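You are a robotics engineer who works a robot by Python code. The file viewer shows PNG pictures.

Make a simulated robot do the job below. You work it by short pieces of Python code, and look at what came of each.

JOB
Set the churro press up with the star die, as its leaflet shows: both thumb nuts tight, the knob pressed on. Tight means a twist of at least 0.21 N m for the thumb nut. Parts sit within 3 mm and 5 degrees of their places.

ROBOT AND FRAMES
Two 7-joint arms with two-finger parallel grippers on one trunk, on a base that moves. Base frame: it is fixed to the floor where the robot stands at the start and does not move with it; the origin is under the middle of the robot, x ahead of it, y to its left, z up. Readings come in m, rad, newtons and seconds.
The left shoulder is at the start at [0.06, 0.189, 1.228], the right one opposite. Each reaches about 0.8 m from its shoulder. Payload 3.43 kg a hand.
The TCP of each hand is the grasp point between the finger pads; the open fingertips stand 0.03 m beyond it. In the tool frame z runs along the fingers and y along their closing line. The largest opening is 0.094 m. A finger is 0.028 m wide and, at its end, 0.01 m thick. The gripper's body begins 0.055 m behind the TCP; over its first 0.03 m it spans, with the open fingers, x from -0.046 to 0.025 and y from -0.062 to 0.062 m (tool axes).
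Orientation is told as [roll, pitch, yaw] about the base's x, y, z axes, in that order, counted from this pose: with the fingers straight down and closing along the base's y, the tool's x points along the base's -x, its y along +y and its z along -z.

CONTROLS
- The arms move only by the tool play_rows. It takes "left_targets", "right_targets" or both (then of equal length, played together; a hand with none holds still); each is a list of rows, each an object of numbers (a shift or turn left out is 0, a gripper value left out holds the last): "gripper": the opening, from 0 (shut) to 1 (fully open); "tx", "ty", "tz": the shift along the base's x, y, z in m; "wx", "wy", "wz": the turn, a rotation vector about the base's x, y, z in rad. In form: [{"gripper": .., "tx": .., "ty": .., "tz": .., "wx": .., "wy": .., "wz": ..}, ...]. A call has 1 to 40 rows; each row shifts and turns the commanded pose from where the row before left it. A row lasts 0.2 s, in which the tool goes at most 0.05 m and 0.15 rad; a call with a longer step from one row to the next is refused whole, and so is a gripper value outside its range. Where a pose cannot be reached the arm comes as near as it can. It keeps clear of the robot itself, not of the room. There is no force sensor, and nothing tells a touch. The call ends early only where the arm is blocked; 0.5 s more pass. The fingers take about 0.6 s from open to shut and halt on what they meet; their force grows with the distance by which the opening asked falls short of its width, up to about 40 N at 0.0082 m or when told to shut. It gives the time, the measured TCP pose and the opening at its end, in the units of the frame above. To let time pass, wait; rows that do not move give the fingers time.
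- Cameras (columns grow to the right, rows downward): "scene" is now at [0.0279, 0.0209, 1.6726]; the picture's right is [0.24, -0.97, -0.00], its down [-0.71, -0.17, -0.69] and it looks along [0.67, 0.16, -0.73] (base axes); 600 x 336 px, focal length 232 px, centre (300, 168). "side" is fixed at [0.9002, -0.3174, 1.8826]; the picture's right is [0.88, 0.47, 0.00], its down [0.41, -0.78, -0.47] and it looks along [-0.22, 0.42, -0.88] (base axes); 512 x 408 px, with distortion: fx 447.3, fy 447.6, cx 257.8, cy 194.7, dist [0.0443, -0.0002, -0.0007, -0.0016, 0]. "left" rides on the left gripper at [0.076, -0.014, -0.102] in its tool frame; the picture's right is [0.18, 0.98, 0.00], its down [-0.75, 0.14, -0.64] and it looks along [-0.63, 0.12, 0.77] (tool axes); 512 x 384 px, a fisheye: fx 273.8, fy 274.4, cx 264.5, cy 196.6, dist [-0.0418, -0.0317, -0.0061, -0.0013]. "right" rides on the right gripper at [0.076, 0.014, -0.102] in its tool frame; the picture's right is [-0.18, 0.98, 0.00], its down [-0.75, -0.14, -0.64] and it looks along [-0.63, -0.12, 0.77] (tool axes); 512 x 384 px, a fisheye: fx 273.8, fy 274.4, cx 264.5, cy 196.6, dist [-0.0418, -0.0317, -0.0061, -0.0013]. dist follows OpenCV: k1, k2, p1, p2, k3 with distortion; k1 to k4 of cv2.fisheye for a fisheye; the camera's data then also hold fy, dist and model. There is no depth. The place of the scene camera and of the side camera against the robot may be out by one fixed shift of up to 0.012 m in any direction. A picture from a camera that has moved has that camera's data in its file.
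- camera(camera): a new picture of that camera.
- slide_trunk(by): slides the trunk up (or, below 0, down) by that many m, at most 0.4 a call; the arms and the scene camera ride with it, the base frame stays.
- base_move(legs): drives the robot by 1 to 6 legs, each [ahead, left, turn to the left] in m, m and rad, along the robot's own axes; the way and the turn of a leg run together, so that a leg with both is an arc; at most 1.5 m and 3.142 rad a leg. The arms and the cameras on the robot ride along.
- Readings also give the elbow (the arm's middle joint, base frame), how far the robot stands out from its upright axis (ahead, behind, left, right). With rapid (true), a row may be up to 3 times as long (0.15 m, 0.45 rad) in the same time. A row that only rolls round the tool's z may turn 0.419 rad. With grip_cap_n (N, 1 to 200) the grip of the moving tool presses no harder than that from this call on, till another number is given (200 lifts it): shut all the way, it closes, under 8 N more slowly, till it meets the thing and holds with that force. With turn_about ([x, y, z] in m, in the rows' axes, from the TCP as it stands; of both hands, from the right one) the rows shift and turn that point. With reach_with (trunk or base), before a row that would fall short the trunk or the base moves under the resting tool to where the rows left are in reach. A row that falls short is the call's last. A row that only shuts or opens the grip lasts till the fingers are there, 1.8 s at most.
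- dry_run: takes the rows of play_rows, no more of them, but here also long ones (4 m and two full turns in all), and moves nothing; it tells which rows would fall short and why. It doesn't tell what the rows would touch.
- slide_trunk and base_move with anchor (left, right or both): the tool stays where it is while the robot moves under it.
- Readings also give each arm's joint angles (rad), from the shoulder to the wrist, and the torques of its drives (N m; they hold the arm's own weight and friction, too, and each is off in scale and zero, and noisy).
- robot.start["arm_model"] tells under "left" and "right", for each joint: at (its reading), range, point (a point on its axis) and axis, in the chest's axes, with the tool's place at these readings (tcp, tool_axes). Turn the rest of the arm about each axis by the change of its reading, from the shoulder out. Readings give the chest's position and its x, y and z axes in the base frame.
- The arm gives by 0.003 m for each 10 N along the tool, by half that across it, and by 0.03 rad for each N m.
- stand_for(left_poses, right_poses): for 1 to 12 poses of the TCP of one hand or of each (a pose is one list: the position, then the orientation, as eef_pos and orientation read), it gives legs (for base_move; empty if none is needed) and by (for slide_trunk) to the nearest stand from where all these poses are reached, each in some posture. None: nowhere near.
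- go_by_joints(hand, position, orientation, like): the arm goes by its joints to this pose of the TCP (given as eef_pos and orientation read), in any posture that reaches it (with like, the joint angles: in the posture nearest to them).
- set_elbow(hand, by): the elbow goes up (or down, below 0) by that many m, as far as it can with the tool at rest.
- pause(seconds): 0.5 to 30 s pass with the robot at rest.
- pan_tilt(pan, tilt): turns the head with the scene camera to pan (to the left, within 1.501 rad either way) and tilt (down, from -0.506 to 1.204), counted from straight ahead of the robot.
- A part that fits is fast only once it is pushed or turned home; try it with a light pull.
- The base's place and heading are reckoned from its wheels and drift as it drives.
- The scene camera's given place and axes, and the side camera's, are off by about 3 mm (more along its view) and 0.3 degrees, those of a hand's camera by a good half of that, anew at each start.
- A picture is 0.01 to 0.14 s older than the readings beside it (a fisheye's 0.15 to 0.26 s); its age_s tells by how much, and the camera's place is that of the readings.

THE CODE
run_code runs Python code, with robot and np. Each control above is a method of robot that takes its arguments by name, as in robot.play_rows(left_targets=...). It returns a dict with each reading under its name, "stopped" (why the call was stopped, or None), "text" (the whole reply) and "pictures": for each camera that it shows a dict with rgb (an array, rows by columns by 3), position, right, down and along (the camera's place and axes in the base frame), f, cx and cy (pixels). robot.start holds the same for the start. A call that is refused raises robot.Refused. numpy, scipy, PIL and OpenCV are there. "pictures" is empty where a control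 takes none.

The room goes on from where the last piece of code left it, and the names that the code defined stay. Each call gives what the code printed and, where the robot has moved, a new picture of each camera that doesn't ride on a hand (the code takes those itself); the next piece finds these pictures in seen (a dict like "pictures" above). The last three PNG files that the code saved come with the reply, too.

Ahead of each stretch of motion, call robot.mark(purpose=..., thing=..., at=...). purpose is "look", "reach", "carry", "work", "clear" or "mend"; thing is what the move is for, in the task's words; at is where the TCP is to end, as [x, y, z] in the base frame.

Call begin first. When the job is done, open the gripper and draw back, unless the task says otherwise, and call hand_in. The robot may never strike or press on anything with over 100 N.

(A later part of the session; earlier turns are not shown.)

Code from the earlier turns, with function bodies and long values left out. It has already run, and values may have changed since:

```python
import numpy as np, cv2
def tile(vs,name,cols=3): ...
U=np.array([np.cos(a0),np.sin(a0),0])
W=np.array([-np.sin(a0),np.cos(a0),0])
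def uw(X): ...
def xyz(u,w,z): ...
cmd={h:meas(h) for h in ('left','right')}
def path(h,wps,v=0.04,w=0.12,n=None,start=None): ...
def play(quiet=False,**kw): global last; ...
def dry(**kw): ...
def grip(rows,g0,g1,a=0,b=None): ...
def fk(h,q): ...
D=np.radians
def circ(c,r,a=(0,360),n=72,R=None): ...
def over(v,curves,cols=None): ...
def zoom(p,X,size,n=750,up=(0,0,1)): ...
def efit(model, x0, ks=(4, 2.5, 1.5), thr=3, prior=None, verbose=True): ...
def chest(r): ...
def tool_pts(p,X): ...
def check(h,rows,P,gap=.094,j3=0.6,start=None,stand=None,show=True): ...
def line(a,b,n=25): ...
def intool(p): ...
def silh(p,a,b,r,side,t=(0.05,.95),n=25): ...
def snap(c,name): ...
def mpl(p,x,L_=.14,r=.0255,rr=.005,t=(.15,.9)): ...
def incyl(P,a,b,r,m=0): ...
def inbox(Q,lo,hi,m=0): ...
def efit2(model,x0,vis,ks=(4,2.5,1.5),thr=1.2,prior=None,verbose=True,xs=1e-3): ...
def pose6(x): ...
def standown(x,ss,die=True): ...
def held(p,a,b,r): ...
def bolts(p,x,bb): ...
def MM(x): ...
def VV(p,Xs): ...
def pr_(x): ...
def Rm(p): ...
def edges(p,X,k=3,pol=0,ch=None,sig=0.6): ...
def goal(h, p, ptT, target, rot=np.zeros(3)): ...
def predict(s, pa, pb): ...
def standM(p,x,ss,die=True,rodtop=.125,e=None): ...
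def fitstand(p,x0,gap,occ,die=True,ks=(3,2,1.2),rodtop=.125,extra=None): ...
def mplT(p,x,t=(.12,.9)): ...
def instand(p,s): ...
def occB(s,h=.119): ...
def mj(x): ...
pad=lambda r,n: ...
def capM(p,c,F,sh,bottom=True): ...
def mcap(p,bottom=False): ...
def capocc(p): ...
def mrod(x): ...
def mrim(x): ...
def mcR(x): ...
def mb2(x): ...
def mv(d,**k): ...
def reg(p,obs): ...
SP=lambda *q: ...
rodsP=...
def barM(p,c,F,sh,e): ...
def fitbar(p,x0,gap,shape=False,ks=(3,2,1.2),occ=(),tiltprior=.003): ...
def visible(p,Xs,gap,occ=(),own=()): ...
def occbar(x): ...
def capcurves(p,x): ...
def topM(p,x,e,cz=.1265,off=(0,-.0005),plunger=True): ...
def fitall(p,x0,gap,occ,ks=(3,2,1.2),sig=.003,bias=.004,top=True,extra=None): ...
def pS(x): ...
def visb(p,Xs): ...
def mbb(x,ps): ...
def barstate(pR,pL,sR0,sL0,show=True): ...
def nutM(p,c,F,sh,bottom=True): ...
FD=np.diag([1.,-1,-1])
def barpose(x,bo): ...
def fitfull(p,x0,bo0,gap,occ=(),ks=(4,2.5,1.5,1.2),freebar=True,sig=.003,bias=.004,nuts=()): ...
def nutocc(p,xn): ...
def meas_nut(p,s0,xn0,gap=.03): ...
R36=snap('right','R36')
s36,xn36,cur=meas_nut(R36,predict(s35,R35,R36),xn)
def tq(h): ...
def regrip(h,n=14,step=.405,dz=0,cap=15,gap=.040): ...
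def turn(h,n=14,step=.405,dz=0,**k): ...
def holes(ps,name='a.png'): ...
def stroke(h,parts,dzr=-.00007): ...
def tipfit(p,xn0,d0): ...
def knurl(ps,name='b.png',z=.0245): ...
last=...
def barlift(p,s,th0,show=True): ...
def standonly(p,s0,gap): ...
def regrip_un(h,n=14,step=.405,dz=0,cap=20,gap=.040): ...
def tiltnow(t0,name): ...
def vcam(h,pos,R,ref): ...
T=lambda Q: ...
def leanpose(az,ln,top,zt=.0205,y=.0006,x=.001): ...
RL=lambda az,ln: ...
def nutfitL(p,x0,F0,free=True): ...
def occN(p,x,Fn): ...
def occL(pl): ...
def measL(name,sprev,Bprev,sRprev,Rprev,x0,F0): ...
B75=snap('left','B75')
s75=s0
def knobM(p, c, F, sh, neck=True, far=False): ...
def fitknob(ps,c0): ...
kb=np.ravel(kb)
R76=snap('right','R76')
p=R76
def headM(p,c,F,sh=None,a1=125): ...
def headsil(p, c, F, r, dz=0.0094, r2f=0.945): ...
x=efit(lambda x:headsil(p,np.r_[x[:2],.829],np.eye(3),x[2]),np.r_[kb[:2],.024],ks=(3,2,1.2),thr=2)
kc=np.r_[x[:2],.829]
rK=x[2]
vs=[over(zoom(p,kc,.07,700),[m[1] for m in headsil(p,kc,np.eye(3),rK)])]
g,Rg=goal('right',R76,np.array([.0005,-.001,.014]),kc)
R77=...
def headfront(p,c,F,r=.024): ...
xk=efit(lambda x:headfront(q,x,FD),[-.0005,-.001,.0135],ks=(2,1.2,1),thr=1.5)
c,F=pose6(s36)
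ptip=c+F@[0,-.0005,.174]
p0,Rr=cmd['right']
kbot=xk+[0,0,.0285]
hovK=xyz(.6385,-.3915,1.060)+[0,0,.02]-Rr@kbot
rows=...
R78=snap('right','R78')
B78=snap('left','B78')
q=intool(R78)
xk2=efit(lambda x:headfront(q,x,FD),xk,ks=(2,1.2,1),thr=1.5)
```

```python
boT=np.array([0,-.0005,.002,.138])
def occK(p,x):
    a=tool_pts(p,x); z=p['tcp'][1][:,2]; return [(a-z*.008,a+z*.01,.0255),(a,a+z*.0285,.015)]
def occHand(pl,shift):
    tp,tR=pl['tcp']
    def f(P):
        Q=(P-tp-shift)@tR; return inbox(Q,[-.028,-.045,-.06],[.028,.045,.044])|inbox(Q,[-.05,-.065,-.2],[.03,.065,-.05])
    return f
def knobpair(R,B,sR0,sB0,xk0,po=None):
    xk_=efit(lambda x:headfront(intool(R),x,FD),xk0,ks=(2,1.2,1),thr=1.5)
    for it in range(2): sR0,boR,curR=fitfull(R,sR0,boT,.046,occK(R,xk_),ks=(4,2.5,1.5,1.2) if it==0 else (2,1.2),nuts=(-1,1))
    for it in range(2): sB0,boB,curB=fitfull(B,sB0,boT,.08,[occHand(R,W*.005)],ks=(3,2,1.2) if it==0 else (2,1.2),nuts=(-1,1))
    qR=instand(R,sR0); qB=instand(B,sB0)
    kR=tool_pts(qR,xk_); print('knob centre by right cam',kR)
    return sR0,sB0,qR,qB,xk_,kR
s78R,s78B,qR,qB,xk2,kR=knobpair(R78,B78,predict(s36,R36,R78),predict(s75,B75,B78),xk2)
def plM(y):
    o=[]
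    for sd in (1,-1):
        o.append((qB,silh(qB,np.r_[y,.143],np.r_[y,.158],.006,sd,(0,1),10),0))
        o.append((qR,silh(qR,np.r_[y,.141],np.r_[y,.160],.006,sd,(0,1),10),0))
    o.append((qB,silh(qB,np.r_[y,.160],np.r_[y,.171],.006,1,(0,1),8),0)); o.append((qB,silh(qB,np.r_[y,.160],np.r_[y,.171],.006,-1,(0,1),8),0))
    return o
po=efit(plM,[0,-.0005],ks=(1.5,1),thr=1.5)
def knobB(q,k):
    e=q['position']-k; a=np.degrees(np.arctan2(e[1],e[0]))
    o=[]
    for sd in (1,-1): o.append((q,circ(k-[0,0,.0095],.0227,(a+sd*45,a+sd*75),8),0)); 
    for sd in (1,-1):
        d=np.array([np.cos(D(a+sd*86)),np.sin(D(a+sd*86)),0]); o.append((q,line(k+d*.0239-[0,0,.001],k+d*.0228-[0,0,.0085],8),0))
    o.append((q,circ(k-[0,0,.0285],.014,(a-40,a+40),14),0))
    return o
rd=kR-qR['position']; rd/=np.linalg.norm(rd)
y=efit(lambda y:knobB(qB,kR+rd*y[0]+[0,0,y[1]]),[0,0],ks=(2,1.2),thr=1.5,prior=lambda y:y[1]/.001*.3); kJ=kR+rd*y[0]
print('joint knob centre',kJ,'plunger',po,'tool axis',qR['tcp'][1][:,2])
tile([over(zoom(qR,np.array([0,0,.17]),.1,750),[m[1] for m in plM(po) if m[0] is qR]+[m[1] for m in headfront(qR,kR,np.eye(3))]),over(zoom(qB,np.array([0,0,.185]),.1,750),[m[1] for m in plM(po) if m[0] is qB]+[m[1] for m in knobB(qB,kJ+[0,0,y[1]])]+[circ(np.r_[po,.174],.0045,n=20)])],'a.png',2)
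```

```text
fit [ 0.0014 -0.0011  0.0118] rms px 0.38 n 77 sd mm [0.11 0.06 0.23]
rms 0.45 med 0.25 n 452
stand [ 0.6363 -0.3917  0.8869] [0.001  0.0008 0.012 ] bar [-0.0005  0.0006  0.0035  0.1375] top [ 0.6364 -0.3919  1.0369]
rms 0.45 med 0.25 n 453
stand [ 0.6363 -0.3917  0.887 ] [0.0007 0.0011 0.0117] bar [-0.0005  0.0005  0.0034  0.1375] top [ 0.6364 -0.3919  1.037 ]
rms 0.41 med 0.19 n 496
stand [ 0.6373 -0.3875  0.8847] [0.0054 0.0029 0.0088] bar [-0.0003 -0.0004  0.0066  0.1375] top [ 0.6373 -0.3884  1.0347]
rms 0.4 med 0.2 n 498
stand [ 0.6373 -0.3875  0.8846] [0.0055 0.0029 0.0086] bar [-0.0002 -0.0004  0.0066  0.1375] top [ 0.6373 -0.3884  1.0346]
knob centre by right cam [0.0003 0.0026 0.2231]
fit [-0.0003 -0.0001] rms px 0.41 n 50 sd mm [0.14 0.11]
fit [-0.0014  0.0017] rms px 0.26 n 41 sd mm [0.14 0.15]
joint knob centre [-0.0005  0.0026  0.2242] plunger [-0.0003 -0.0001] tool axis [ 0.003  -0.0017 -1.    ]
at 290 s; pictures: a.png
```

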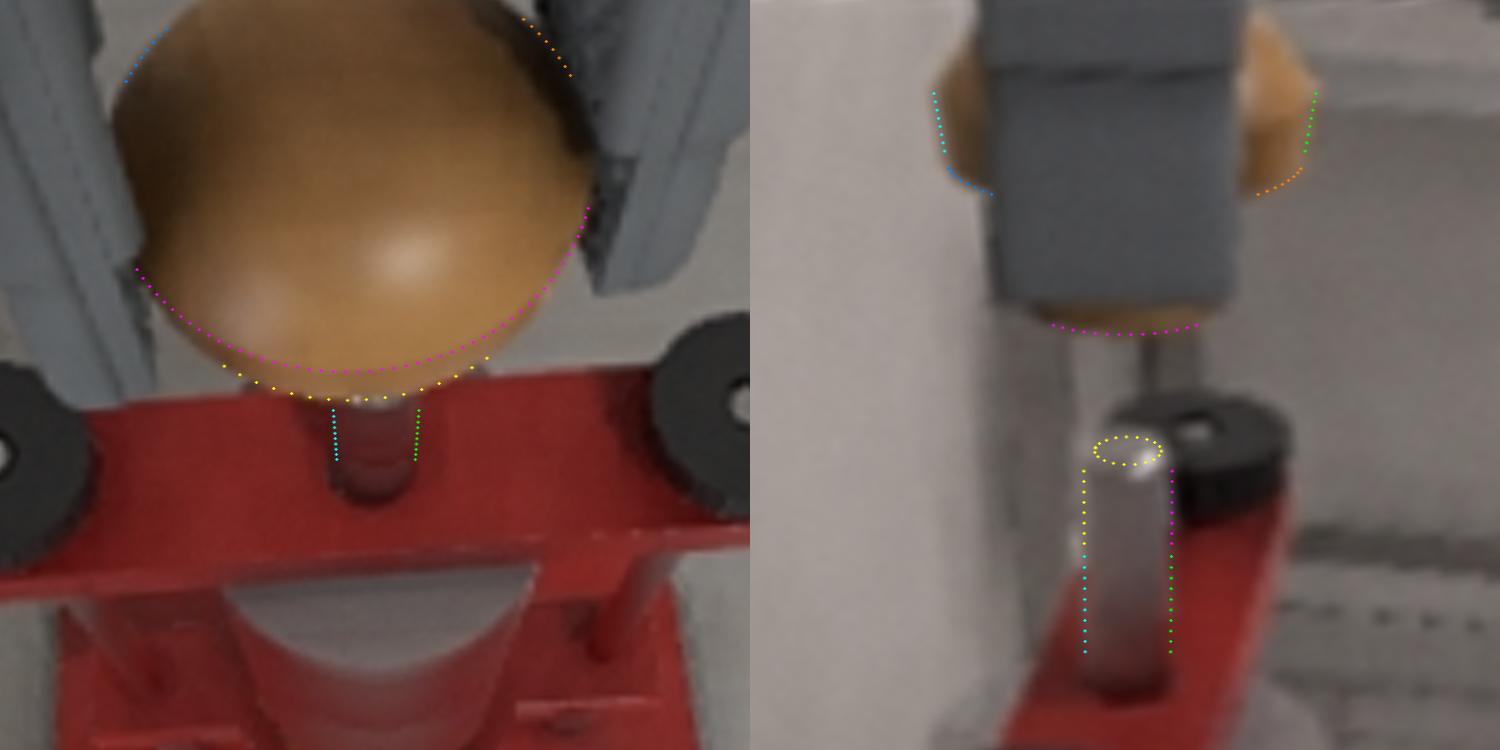

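```python
d=U*.0002+W*(-.0027)
play(right=[mv(d*.7+[0,0,-.007]),mv(d*.3+[0,0,-.007]),mv([0,0,-.0045]),dict(),dict()])
def knobmeas(name,Rp,Bp,sRp,sBp):
    global qR,qB
    R=snap('right','R'+name); B=snap('left','B'+name)
    sR,sB_,qR,qB,xk_,kR=knobpair(R,B,predict(sRp,Rp,R),predict(sBp,Bp,B),xk2)
    rd=kR-qR['position']; rd/=np.linalg.norm(rd)
    y=efit(lambda y:knobB(qB,kR+rd*y[0]+[0,0,y[1]]),[-.001,.001],ks=(2,1.2),thr=1.5,prior=lambda y:y[1]/.001*.3); kJ=kR+rd*y[0]
    print('joint knob centre',kJ,'bottom z',kJ[2]+y[1]/2-.0285)
    tile([over(zoom(qR,np.array([0,0,.17]),.11,750),[m[1] for m in headfront(qR,kR,np.eye(3))]),over(zoom(qB,np.array([0,0,.175]),.1,750),[m[1] for m in knobB(qB,kJ+[0,0,y[1]])]+[m[1] for m in plM(po) if m[0] is qB][:2])],'a.png',2)
    return R,B,sR,sB_,kJ
R79,B79,s79R,s79B,kJ=knobmeas('79',R78,B78,s78R,s78B)
```

```text
right t 290.6 pos [ 0.7444 -0.0806  1.1015] uw [ 0.6386 -0.391   1.1015] err mm [-1.9  1.2 -0.7] rot [-0.0038 -0.0015  0.0019] gap 0.0457 
  q [0.124, -0.082, 0.559, 2.1, -0.005, 0.564, -0.216] tq [-0.14, -6.23, -11.46, -4.08, -0.01, 0.09, -0.05] stopped None
R79 camtcp-cmd [-0.7  0.1  0.1] [-0.0019 -0.0032  0.005 ] read-cmd [-1.9  1.2 -0.7]
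B79 camtcp-cmd [-0.1 -1.9 -1.2] [-0.0015 -0.0044  0.0043] read-cmd [ 1.  -2.8 -0.7]
fit [ 0.0014 -0.0011  0.0119] rms px 0.37 n 78 sd mm [0.11 0.05 0.23]
rms 0.39 med 0.21 n 440
stand [ 0.6367 -0.394   0.8879] [-0.0019 -0.0017  0.0118] bar [-0.0002  0.0007  0.0064  0.1377] top [ 0.6365 -0.3936  1.0379]
rms 0.42 med 0.22 n 461
stand [ 0.6367 -0.394   0.888 ] [-0.0018 -0.0019  0.0117] bar [-0.0003  0.0006  0.0065  0.1377] top [ 0.6365 -0.3936  1.038 ]
rms 0.38 med 0.18 n 461
stand [ 0.6373 -0.3875  0.8847] [0.0049 0.0036 0.0083] bar [-0.0003 -0.0004  0.0041  0.1375] top [ 0.6374 -0.3884  1.0347]
rms 0.38 med 0.18 n 462
stand [ 0.6372 -0.3875  0.8847] [0.0049 0.0036 0.0082] bar [-0.0004 -0.0005  0.0042  0.1375] top [ 0.6374 -0.3884  1.0347]
knob centre by right cam [ 0.0016 -0.0004  0.2024]
fit [-0.0014  0.0008] rms px 0.35 n 46 sd mm [0.2 0.2]
joint knob centre [ 0.0008 -0.0003  0.2036] bottom z 0.17551492344207315
at 291 s; pictures: scene, side, a.png
```

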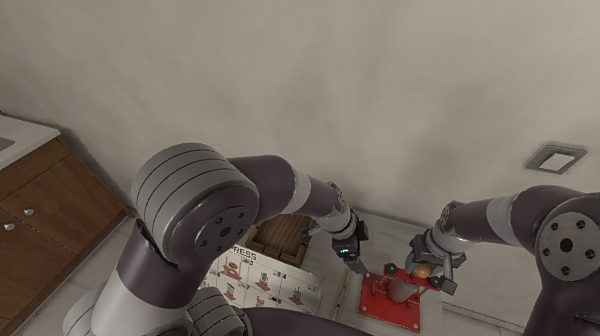

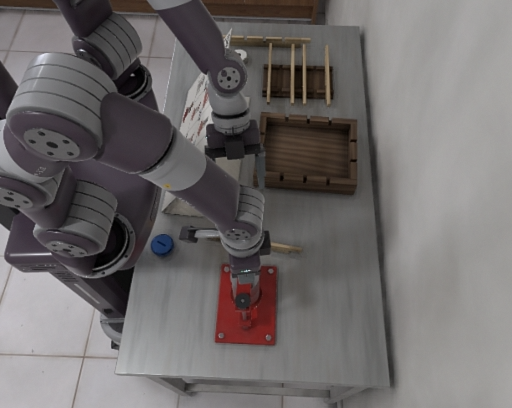

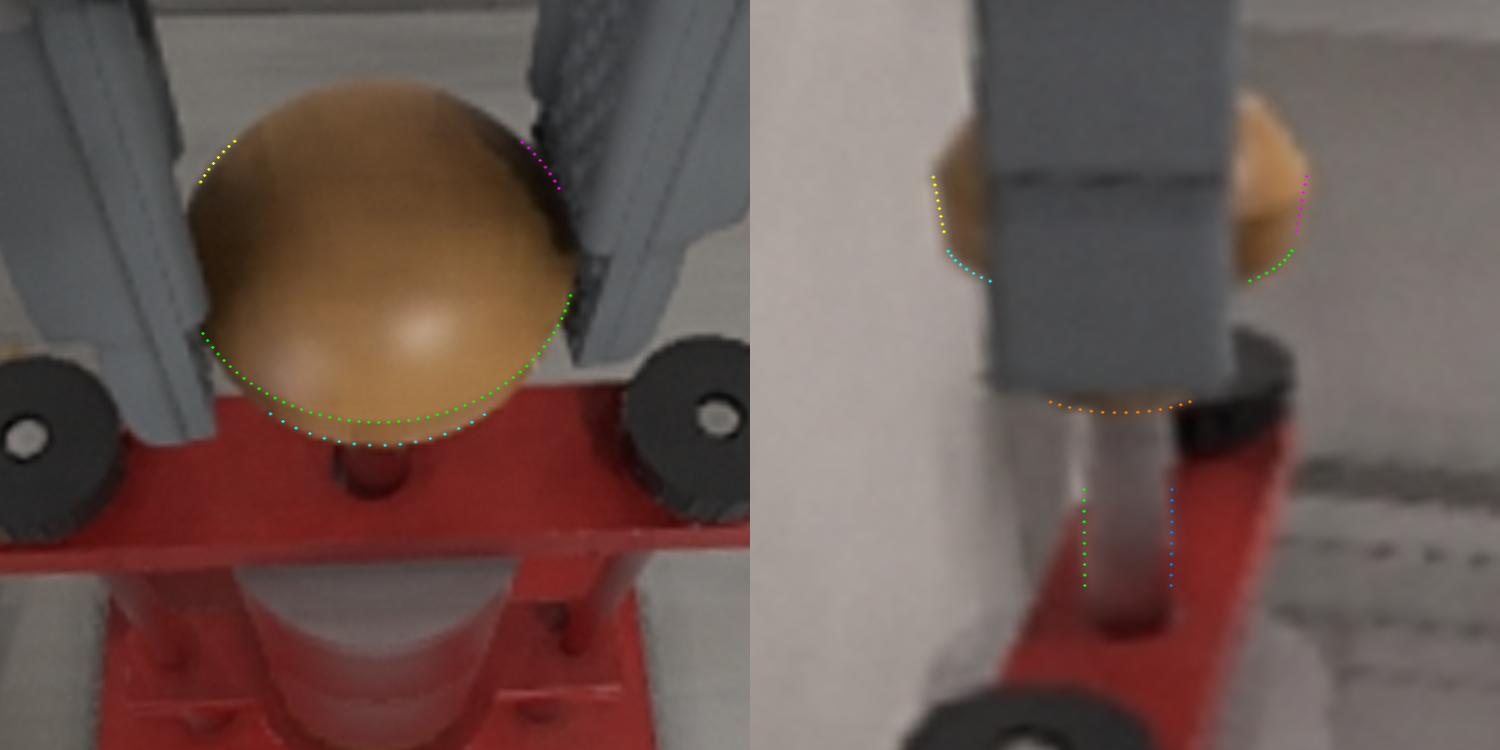

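```python
d=U*(-.0011)+W*(.0002)
play(right=[mv(d),mv([0,0,-.002]),mv([0,0,-.003]),mv([0,0,-.002]),dict(),dict()])
R80,B80,s80R,s80B,kJ=knobmeas('80',R79,B79,s79R,s79B)
```

```text
right t 292.3 pos [ 0.7442 -0.0816  1.0934] uw [ 0.6379 -0.3918  1.0934] err mm [-1.   0.5 -1.8] rot [-0.0022 -0.0003  0.0019] gap 0.0457 
  q [0.127, -0.068, 0.574, 2.1, -0.003, 0.536, -0.222] tq [-0.12, -5.95, -11.77, -4.69, -0.26, -0.16, 0.0] stopped None
R80 camtcp-cmd [ 0.1 -0.2 -1.4] [-0.0004 -0.0024  0.0028] read-cmd [-1.   0.5 -1.8]
B80 camtcp-cmd [-0.4 -1.7 -1.2] [-0.0016 -0.0046  0.0043] read-cmd [ 0.2 -1.8 -1.5]
fit [ 0.0014 -0.001   0.0118] rms px 0.35 n 76 sd mm [0.11 0.05 0.23]
rms 0.48 med 0.21 n 488
stand [ 0.6365 -0.3941  0.8873] [-0.0013  0.0007  0.011 ] bar [-0.0003  0.0006  0.0046  0.1379] top [ 0.6367 -0.394   1.0373]
rms 0.49 med 0.24 n 486
stand [ 0.6365 -0.3941  0.8874] [-0.0012  0.0005  0.0108] bar [-0.0003  0.0006  0.0049  0.1379] top [ 0.6366 -0.394   1.0374]
rms 0.42 med 0.2 n 443
stand [ 0.6373 -0.3874  0.8846] [0.0059 0.0038 0.0089] bar [-0.0003 -0.0005  0.0028  0.1373] top [ 0.6375 -0.3885  1.0346]
rms 0.41 med 0.2 n 450
stand [ 0.6373 -0.3874  0.8847] [0.0055 0.0037 0.009 ] bar [-0.0003 -0.0005  0.0049  0.1374] top [ 0.6375 -0.3884  1.0347]
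knob centre by right cam [ 0.0008 -0.0003  0.1946]
fit [-0.0017  0.001 ] rms px 0.51 n 46 sd mm [0.33 0.36]
joint knob centre [-0.0002 -0.0003  0.196 ] bottom z 0.1680128967652573
at 292 s; pictures: scene, side, a.png
```

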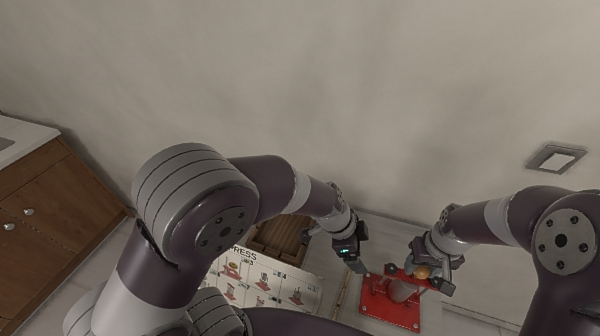

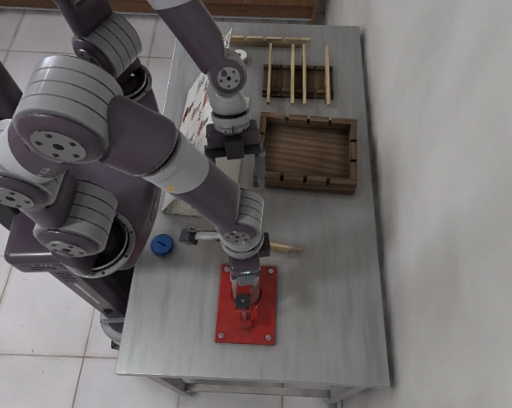

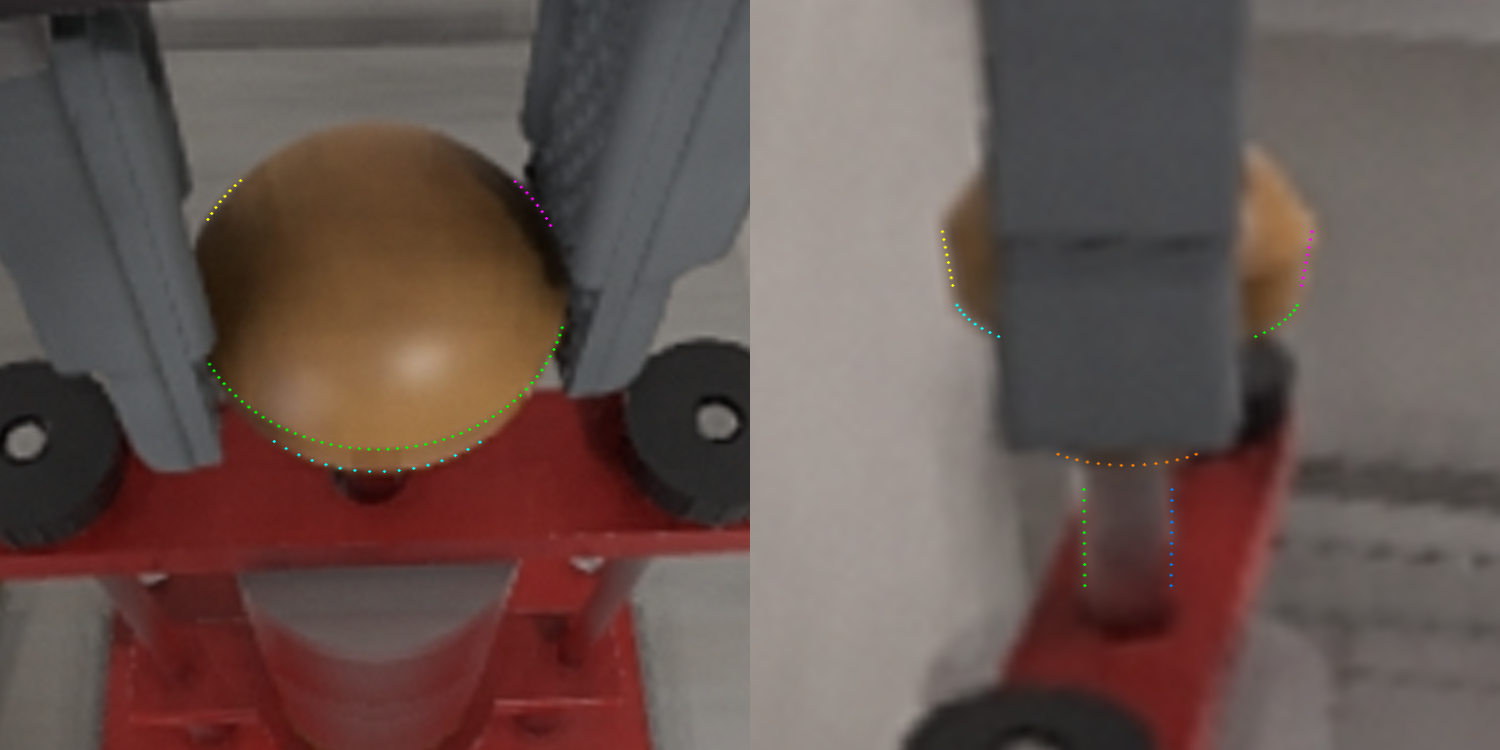

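```python
def Jt(h):
    q=np.array(last[h+'_joint angles']); o,C=chest(last); p=fk(h,q)[0]
    return np.array([(C@(fk(h,q+np.eye(7)[i]*1e-4)[0]-p))/1e-4 for i in range(7)])
tb=np.array([-0.13,-6.2,-11.65,-4.3,-.13,-.03,-.02])
def force(h='right'):
    J=Jt(h); dt=np.array(last[h+'_joint torques'])-tb; w=np.array([1,1,1,1,2,2,2.])
    Fx=np.linalg.lstsq(J*w[:,None],-dt*w,rcond=None)[0]; print('   force on hand uw',np.round(uw(Fx),1)); return Fx
robot.mark(purpose='work',thing='knob',at=list(cmd['right'][0]-[0,0,.012]))
for k in range(3):
    play(right=[mv([0,0,-.0025])]*2+[dict()]); Fx=force()
    if Fx[2]>6: break
R81,B81,s81R,s81B,kJ=knobmeas('81',R80,B80,s80R,s80B)
```

```text
right t 293.2 pos [ 0.7443 -0.0811  1.0897] uw [ 0.6382 -0.3914  1.0897] err mm [-0.9  1.  -0.5] rot [-0.0003  0.0022  0.0039] gap 0.0457 
  q [0.133, -0.058, 0.581, 2.096, 0.002, 0.524, -0.232] tq [0.69, -6.09, -11.59, -5.01, -0.55, -0.46, -0.09] stopped None
   force on hand uw [-2.   3.6  2. ]
right t 293.9 pos [ 0.7438 -0.0815  1.0862] uw [ 0.6376 -0.3916  1.0862] err mm [-1.4  0.6  1. ] rot [0.0019 0.0026 0.0039] gap 0.0457 
  q [0.134, -0.054, 0.59, 2.096, 0.005, 0.51, -0.237] tq [0.73, -5.35, -9.88, -3.8, -0.84, -0.19, 0.05] stopped None
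   force on hand uw [-0.3  4.7  5.2]
right t 294.6 pos [ 0.7438 -0.0814  1.0862] uw [ 0.6377 -0.3915  1.0862] err mm [-1.4  0.7  6. ] rot [ 0.0023 -0.0033  0.0039] gap 0.0457 
  q [0.133, -0.049, 0.59, 2.093, 0.003, 0.506, -0.234] tq [0.48, -2.55, -5.05, -1.74, -0.32, -0.43, -0.05] stopped None
   force on hand uw [-0.9  2.2 19.7]
R81 camtcp-cmd [-0.1  1.9  6.8] [ 0.0039 -0.0026  0.0042] read-cmd [-1.4  0.7  6. ]
B81 camtcp-cmd [-1.9 -2.6 -0.1] [-0.0031 -0.0051  0.0024] read-cmd [-1.7 -1.8  0.3]
fit [ 0.0013 -0.001   0.0121] rms px 0.37 n 73 sd mm [0.12 0.06 0.23]
rms 0.44 med 0.2 n 434
stand [ 0.6377 -0.3921  0.8885] [-0.0004 -0.0009  0.013 ] bar [-0.0006  0.0001  0.0045  0.1382] top [ 0.6376 -0.392   1.0385]
rms 0.44 med 0.23 n 497
stand [ 0.6378 -0.3921  0.8883] [-0.0004 -0.0006  0.0126] bar [-0.0004  0.0006  0.005   0.1376] top [ 0.6378 -0.392   1.0383]
rms 0.38 med 0.18 n 427
stand [ 0.6361 -0.3881  0.886 ] [0.0037 0.004  0.0074] bar [-0.0003 -0.0005  0.0035  0.1373] top [ 0.6364 -0.3889  1.036 ]
rms 0.37 med 0.18 n 432
stand [ 0.6361 -0.3881  0.886 ] [0.0037 0.0041 0.0075] bar [-0.0003 -0.0005  0.004   0.1373] top [ 0.6364 -0.3889  1.036 ]
knob centre by right cam [ 0.0006 -0.0002  0.1866]
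fit [-0.0014  0.0011] rms px 0.38 n 40 sd mm [0.23 0.24]
joint knob centre [-0.0002 -0.0002  0.1878] bottom z 0.15980124706896126
at 295 s; pictures: scene, side, a.png
```

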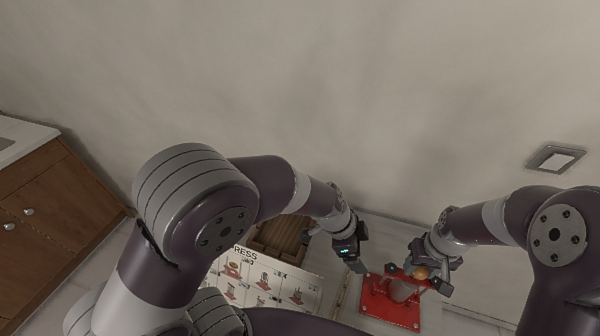

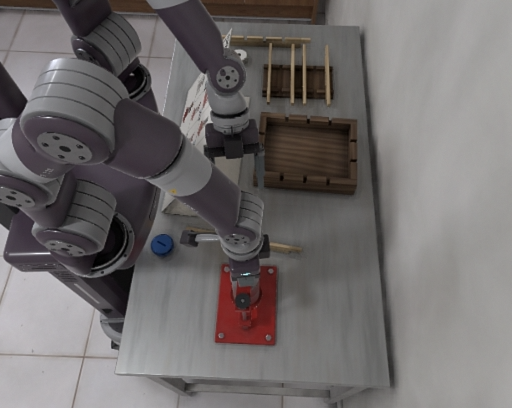

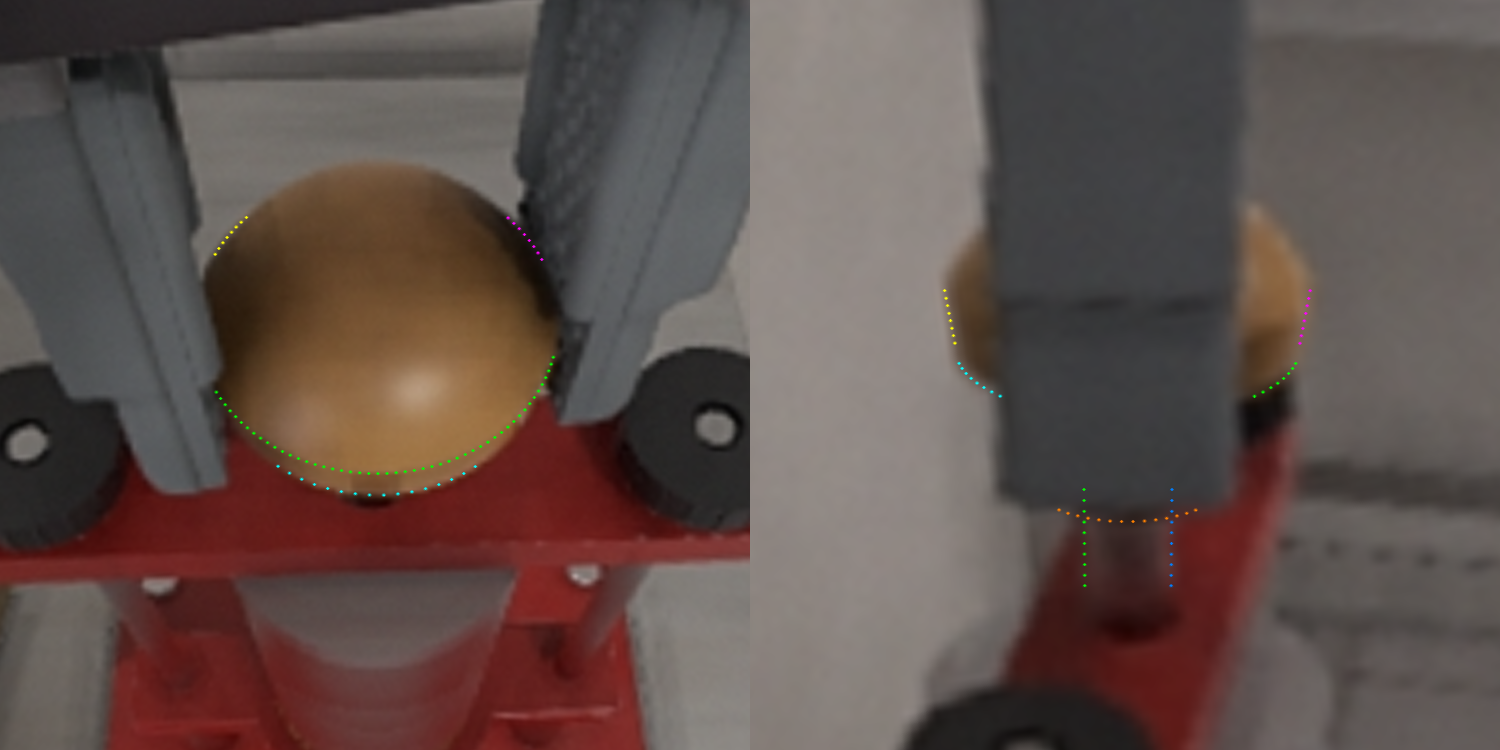

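```python
play(right=[mv([0,0,-.0025])]*2+[dict(),dict()]); Fx=force()
R82,B82,s82R,s82B,kJ=knobmeas('82',R81,B81,s81R,s81B)
```

```text
right t 295.5 pos [ 0.7438 -0.0812  1.0858] uw [ 0.6378 -0.3913  1.0858] err mm [-1.4  0.9 10.6] rot [ 0.0003 -0.0108  0.0049] gap 0.0457 
  q [0.129, -0.049, 0.592, 2.091, -0.005, 0.499, -0.225] tq [0.01, 0.61, -0.53, 0.09, -0.12, -0.63, 0.08] stopped None
   force on hand uw [-2.   0.4 34.3]
R82 camtcp-cmd [-0.2  2.3 10.4] [-0.0008 -0.0112  0.0039] read-cmd [-1.4  0.9 10.6]
B82 camtcp-cmd [-2.9 -1.9  0.2] [-0.0001 -0.0055  0.0047] read-cmd [-4.2 -2.9 -0.4]
fit [ 0.0013 -0.0011  0.0118] rms px 0.43 n 74 sd mm [0.14 0.07 0.29]
rms 0.45 med 0.29 n 449
stand [ 0.6374 -0.3926  0.8866] [-0.0044 -0.0001  0.0123] bar [-0.0003 -0.0005  0.0041  0.1378] top [ 0.6376 -0.392   1.0366]
rms 0.47 med 0.25 n 500
stand [ 0.6374 -0.3926  0.8869] [-0.0043 -0.0007  0.0124] bar [-0.0004  0.0006  0.0042  0.1379] top [ 0.6375 -0.392   1.0369]
rms 0.33 med 0.19 n 388
stand [ 0.6374 -0.3869  0.8853] [0.005  0.0049 0.0081] bar [-0.0002 -0.0005  0.0087  0.1377] top [ 0.6378 -0.3879  1.0353]
rms 0.35 med 0.2 n 431
stand [ 0.6374 -0.3869  0.8853] [0.0057 0.0045 0.0087] bar [-0.0001 -0.0005  0.0067  0.1376] top [ 0.6376 -0.388   1.0353]
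knob centre by right cam [ 0.0009 -0.0001  0.1869]
fit [-0.0018  0.0007] rms px 0.54 n 41 sd mm [0.32 0.34]
joint knob centre [-0.0002 -0.0001  0.1884] bottom z 0.16028451852807313
at 296 s; pictures: scene, side, a.png
```

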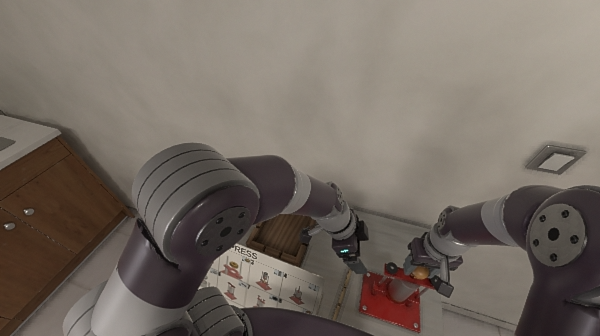

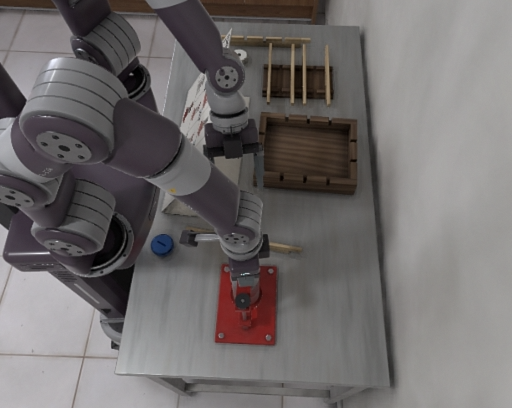

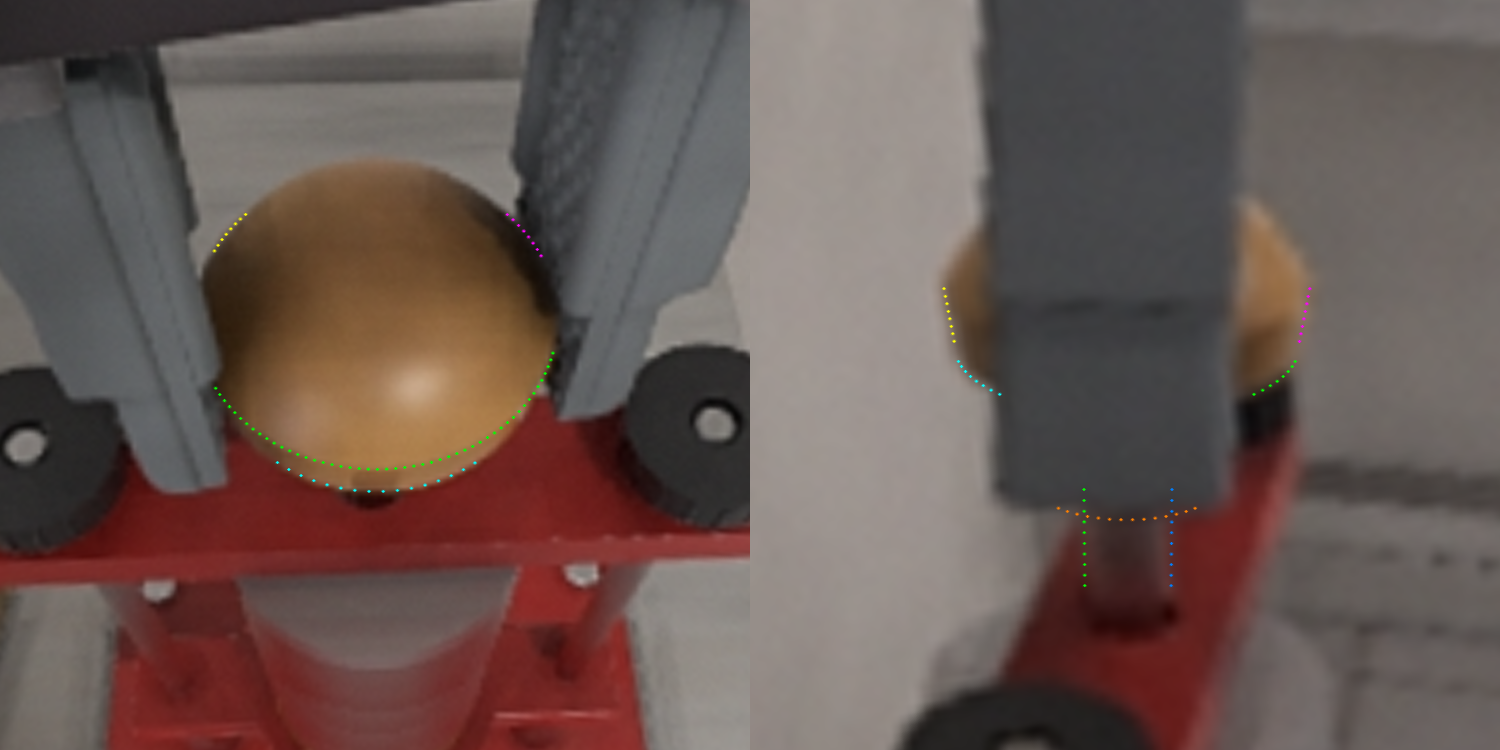

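```python
play(right=[mv([0,0,-.0025])]*2+[dict(),dict()]); Fx=force()
R83,B83,s83R,s83B,kJ=knobmeas('83',R82,B82,s82R,s82B)
```

```text
right t 296.4 pos [ 0.7444 -0.0827  1.0817] uw [ 0.6377 -0.3929  1.0817] err mm [-0.8 -0.6 11.5] rot [ 0.0022 -0.0083  0.0049] gap 0.0457 
  q [0.131, -0.042, 0.6, 2.091, -0.005, 0.483, -0.227] tq [0.49, 1.17, 0.44, 0.44, -0.12, -0.37, 0.17] stopped None
   force on hand uw [-1.   1.6 36.2]
R83 camtcp-cmd [-0.8  0.7 11. ] [ 0.0016 -0.012   0.0081] read-cmd [-0.8 -0.6 11.5]
B83 camtcp-cmd [-2.6 -1.5  0.3] [-0.0004 -0.0053  0.0048] read-cmd [-3.8 -2.6 -0.3]
fit [-0.0005 -0.0024  0.0159] rms px 0.56 n 34 sd mm [0.34 0.15 0.7 ]
rms 0.46 med 0.24 n 500
stand [ 0.6358 -0.3931  0.886 ] [-0.0017  0.002   0.0139] bar [-0.0004  0.0009  0.0044  0.1379] top [ 0.6362 -0.393   1.036 ]
rms 0.46 med 0.25 n 501
stand [ 0.6358 -0.3931  0.886 ] [-0.0018  0.0022  0.014 ] bar [-0.0005  0.0008  0.0041  0.138 ] top [ 0.6362 -0.393   1.036 ]
rms 0.36 med 0.18 n 420
stand [ 0.6375 -0.387   0.8853] [0.006  0.0043 0.0089] bar [-0.0001 -0.0005  0.0029  0.1377] top [ 0.6377 -0.388   1.0353]
rms 0.34 med 0.18 n 433
stand [ 0.6375 -0.387   0.8853] [0.0058 0.0042 0.0092] bar [-0.0001 -0.0005  0.0068  0.1377] top [ 0.6377 -0.3881  1.0353]
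knob centre by right cam [ 0.0031 -0.0011  0.1792]
fit [-0.0058 -0.0001] rms px 0.47 n 15 sd mm [0.46 0.47]
joint knob centre [-0.0002 -0.0009  0.184 ] bottom z 0.1554302579051967
at 296 s; pictures: scene, side, a.png
```

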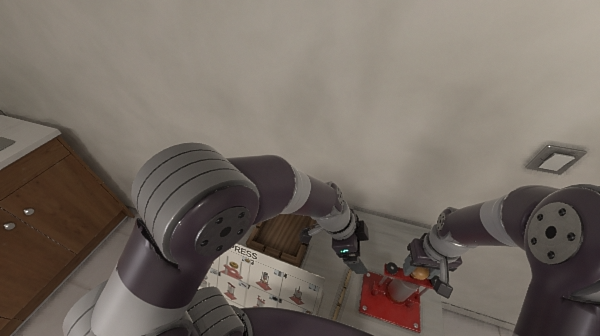

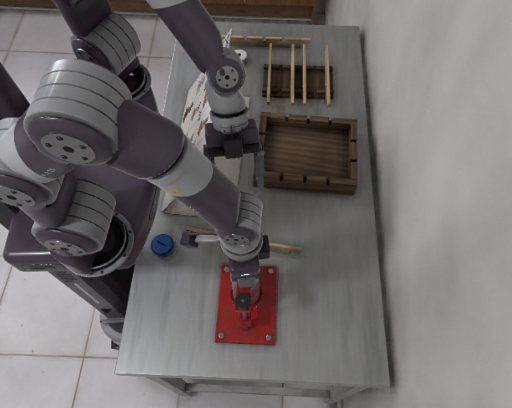

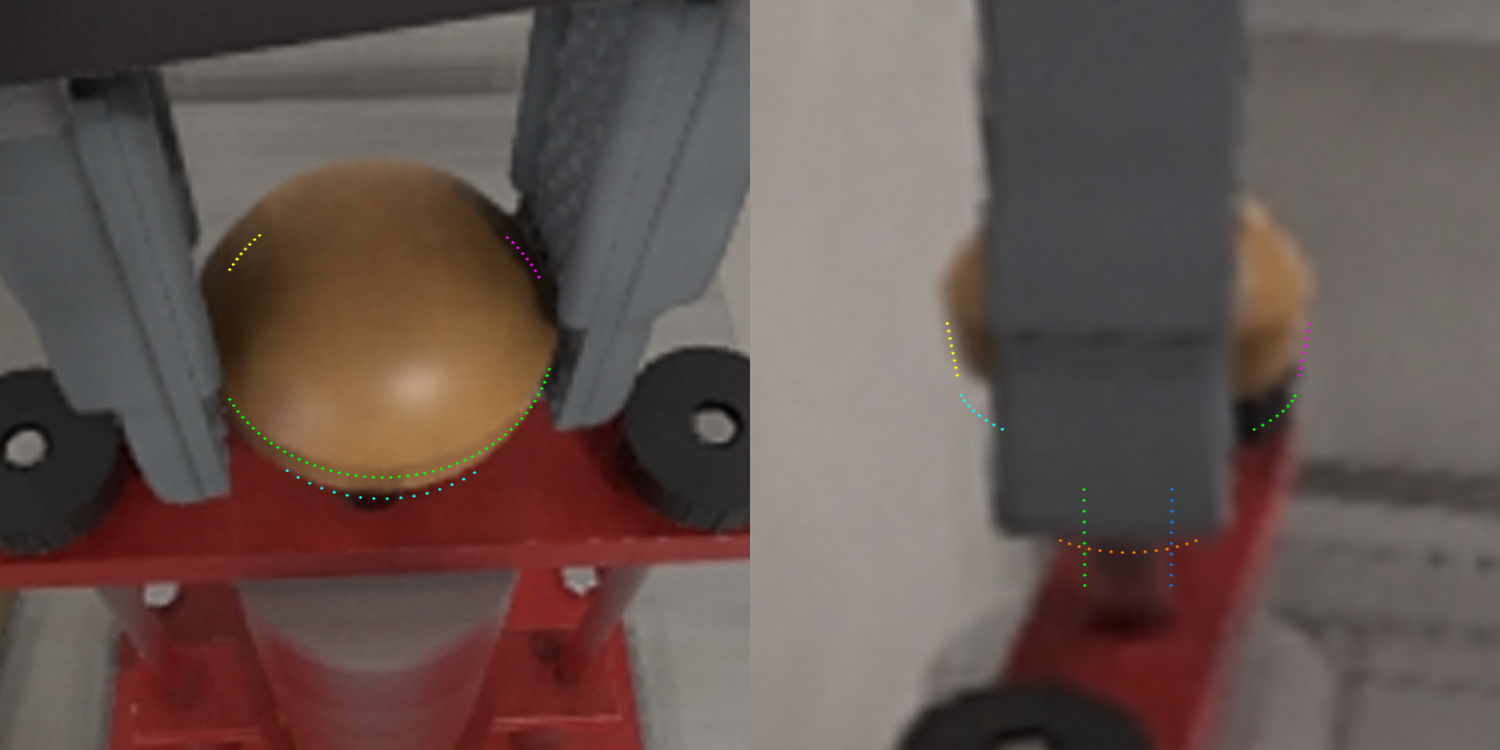

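```python
play(right=[mv([0,0,.006]),mv([0,0,.008]),mv([0,0,.008]),mv([0,0,.008]),mv([0,0,.005]),dict(),dict()]); Fx=force()
R84=snap('right','R84'); B84=snap('left','B84')
tile([zoom(R84,xyz(.639,-.392,1.06),.11,750),zoom(B84,xyz(.638,-.388,1.06),.10,750)],'a.png',2)
tile([zoom(B,xyz(.638,-.388,1.05),.05,500) for B in (B78,B79,B84)],'b.png',3)
```

```text
right t 297.9 pos [ 0.7457 -0.0825  1.1034] uw [ 0.6389 -0.3933  1.1034] err mm [ 0.5 -0.4 -1.8] rot [0.0035 0.0037 0.0009] gap 0.0457 
  q [0.14, -0.084, 0.553, 2.1, 0.012, 0.572, -0.246] tq [1.12, -6.54, -12.94, -5.46, -1.1, -0.15, 0.01] stopped None
   force on hand uw [-0.8  6.4 -2.4]
R84 camtcp-cmd [-0.2  0.8 -1.7] [0.0071 0.0021 0.0031] read-cmd [ 0.5 -0.4 -1.8]
B84 camtcp-cmd [-1.  -0.3 -0.6] [-0.0029 -0.0038  0.0041] read-cmd [-0.2 -0.6 -0.4]
at 298 s; pictures: scene, side, a.png, b.png
```

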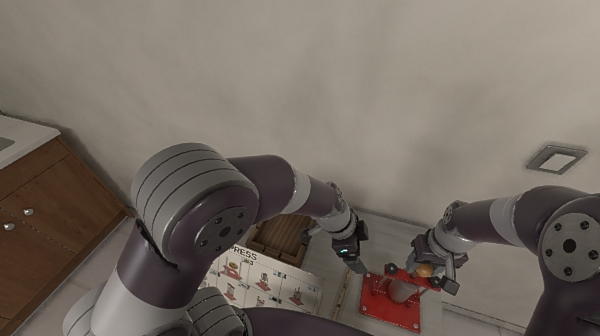

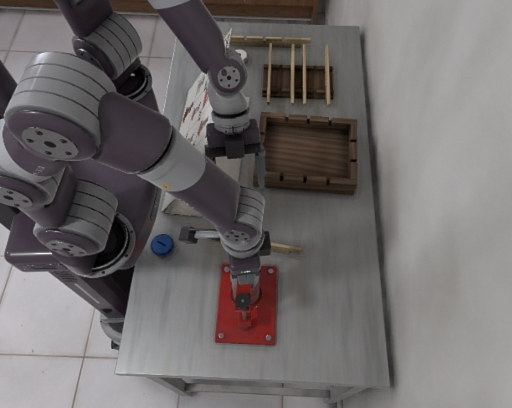

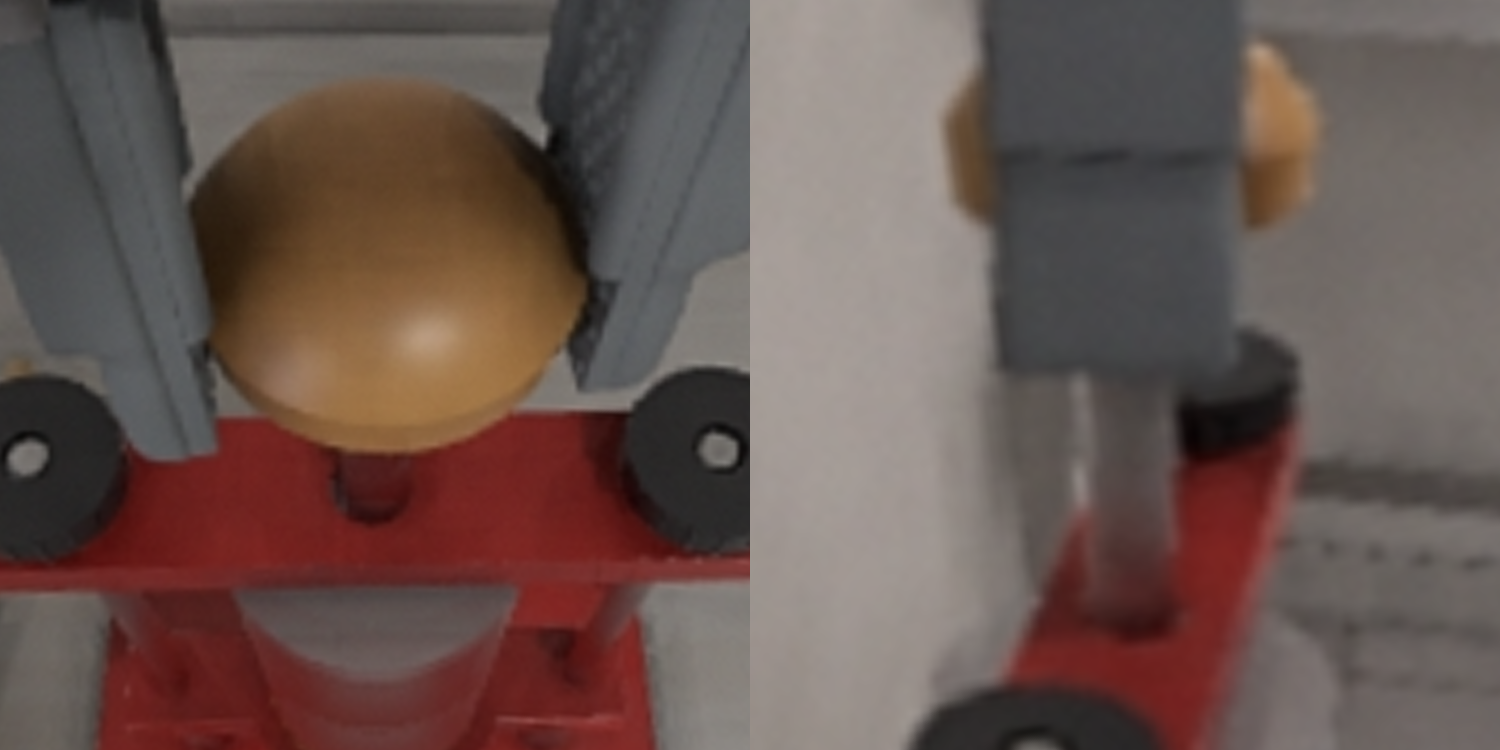

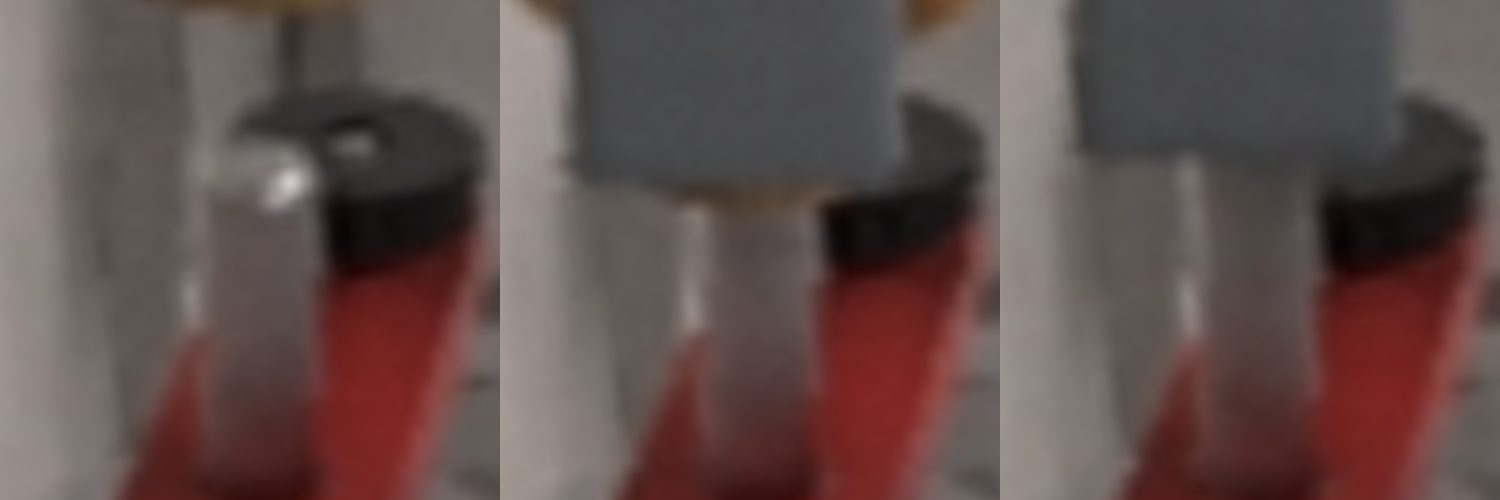

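```python
play(right=[mv(W*.0012+U*(-.0002)),dict(),dict(),dict()]); Fx=force()
B85=snap('left','B85')
tile([zoom(B,xyz(.638,-.388,1.05),.05,500) for B in (B78,B84,B85)],'b.png',3)
```

```text
right t 298.8 pos [ 0.7453 -0.0818  1.104 ] uw [ 0.6389 -0.3925  1.104 ] err mm [ 0.8 -0.7 -1.2] rot [0.0011 0.002  0.0029] gap 0.0457 
  q [0.133, -0.086, 0.552, 2.101, 0.005, 0.572, -0.236] tq [0.62, -6.34, -12.51, -5.0, -0.52, 0.03, -0.06] stopped None
   force on hand uw [-0.2  3.1 -1.9]
B85 camtcp-cmd [ 0.1 -1.5 -0.9] [-0.0019 -0.0029  0.0033] read-cmd [ 0.  -1.  -0.6]
at 299 s; pictures: scene, side, b.png
```

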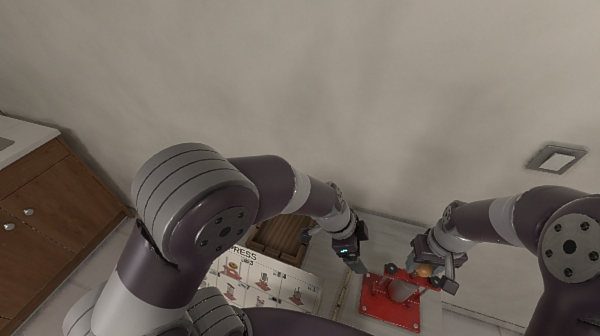

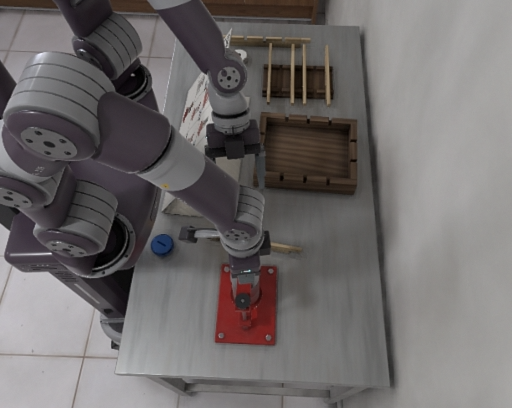

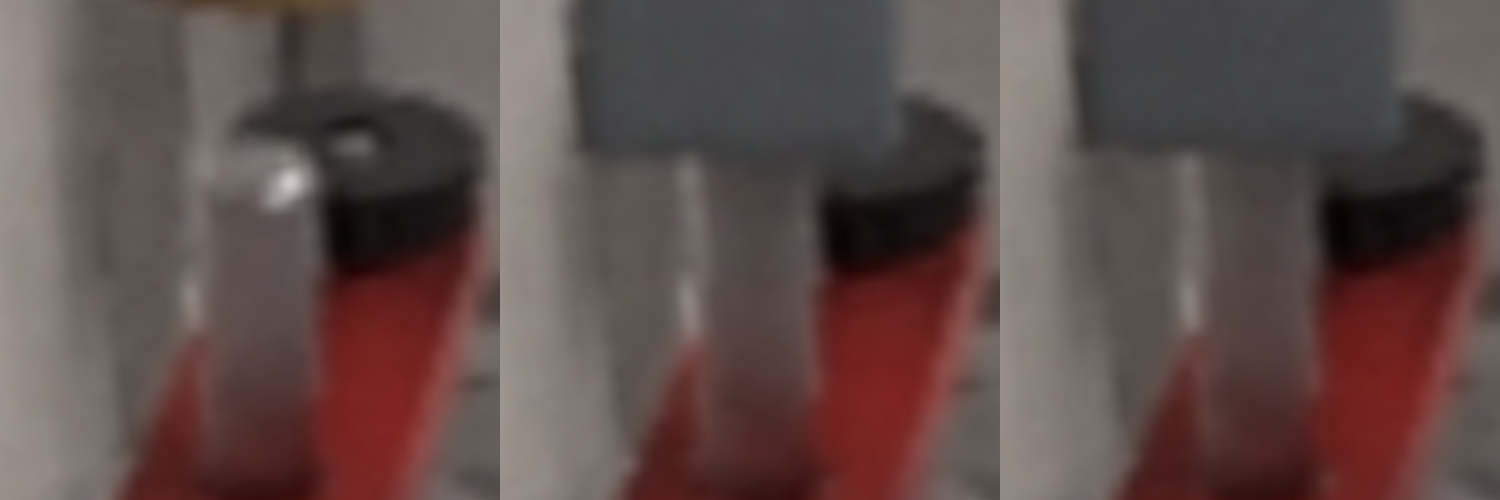

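```python
play(right=[mv(W*.0012),dict(),dict(),dict()]); Fx=force()
B86=snap('left','B86')
tile([zoom(B,xyz(.638,-.388,1.05),.05,500) for B in (B78,B85,B86)],'b.png',3)
```

```text
right t 299.7 pos [ 0.7434 -0.0798  1.1049] uw [ 0.638  -0.3898  1.1049] err mm [-0.6  0.2 -0.3] rot [-0.0024 -0.0017  0.0029] gap 0.0457 
  q [0.122, -0.089, 0.553, 2.105, -0.007, 0.571, -0.215] tq [-0.06, -6.25, -11.71, -4.68, -0.04, 0.05, -0.04] stopped None
   force on hand uw [-0.1 -0.2 -0.5]
B86 camtcp-cmd [ 0.3 -1.9 -1. ] [-0.0015 -0.0028  0.0033] read-cmd [ 0.2 -1.4 -0.7]
at 300 s; pictures: scene, side, b.png
```

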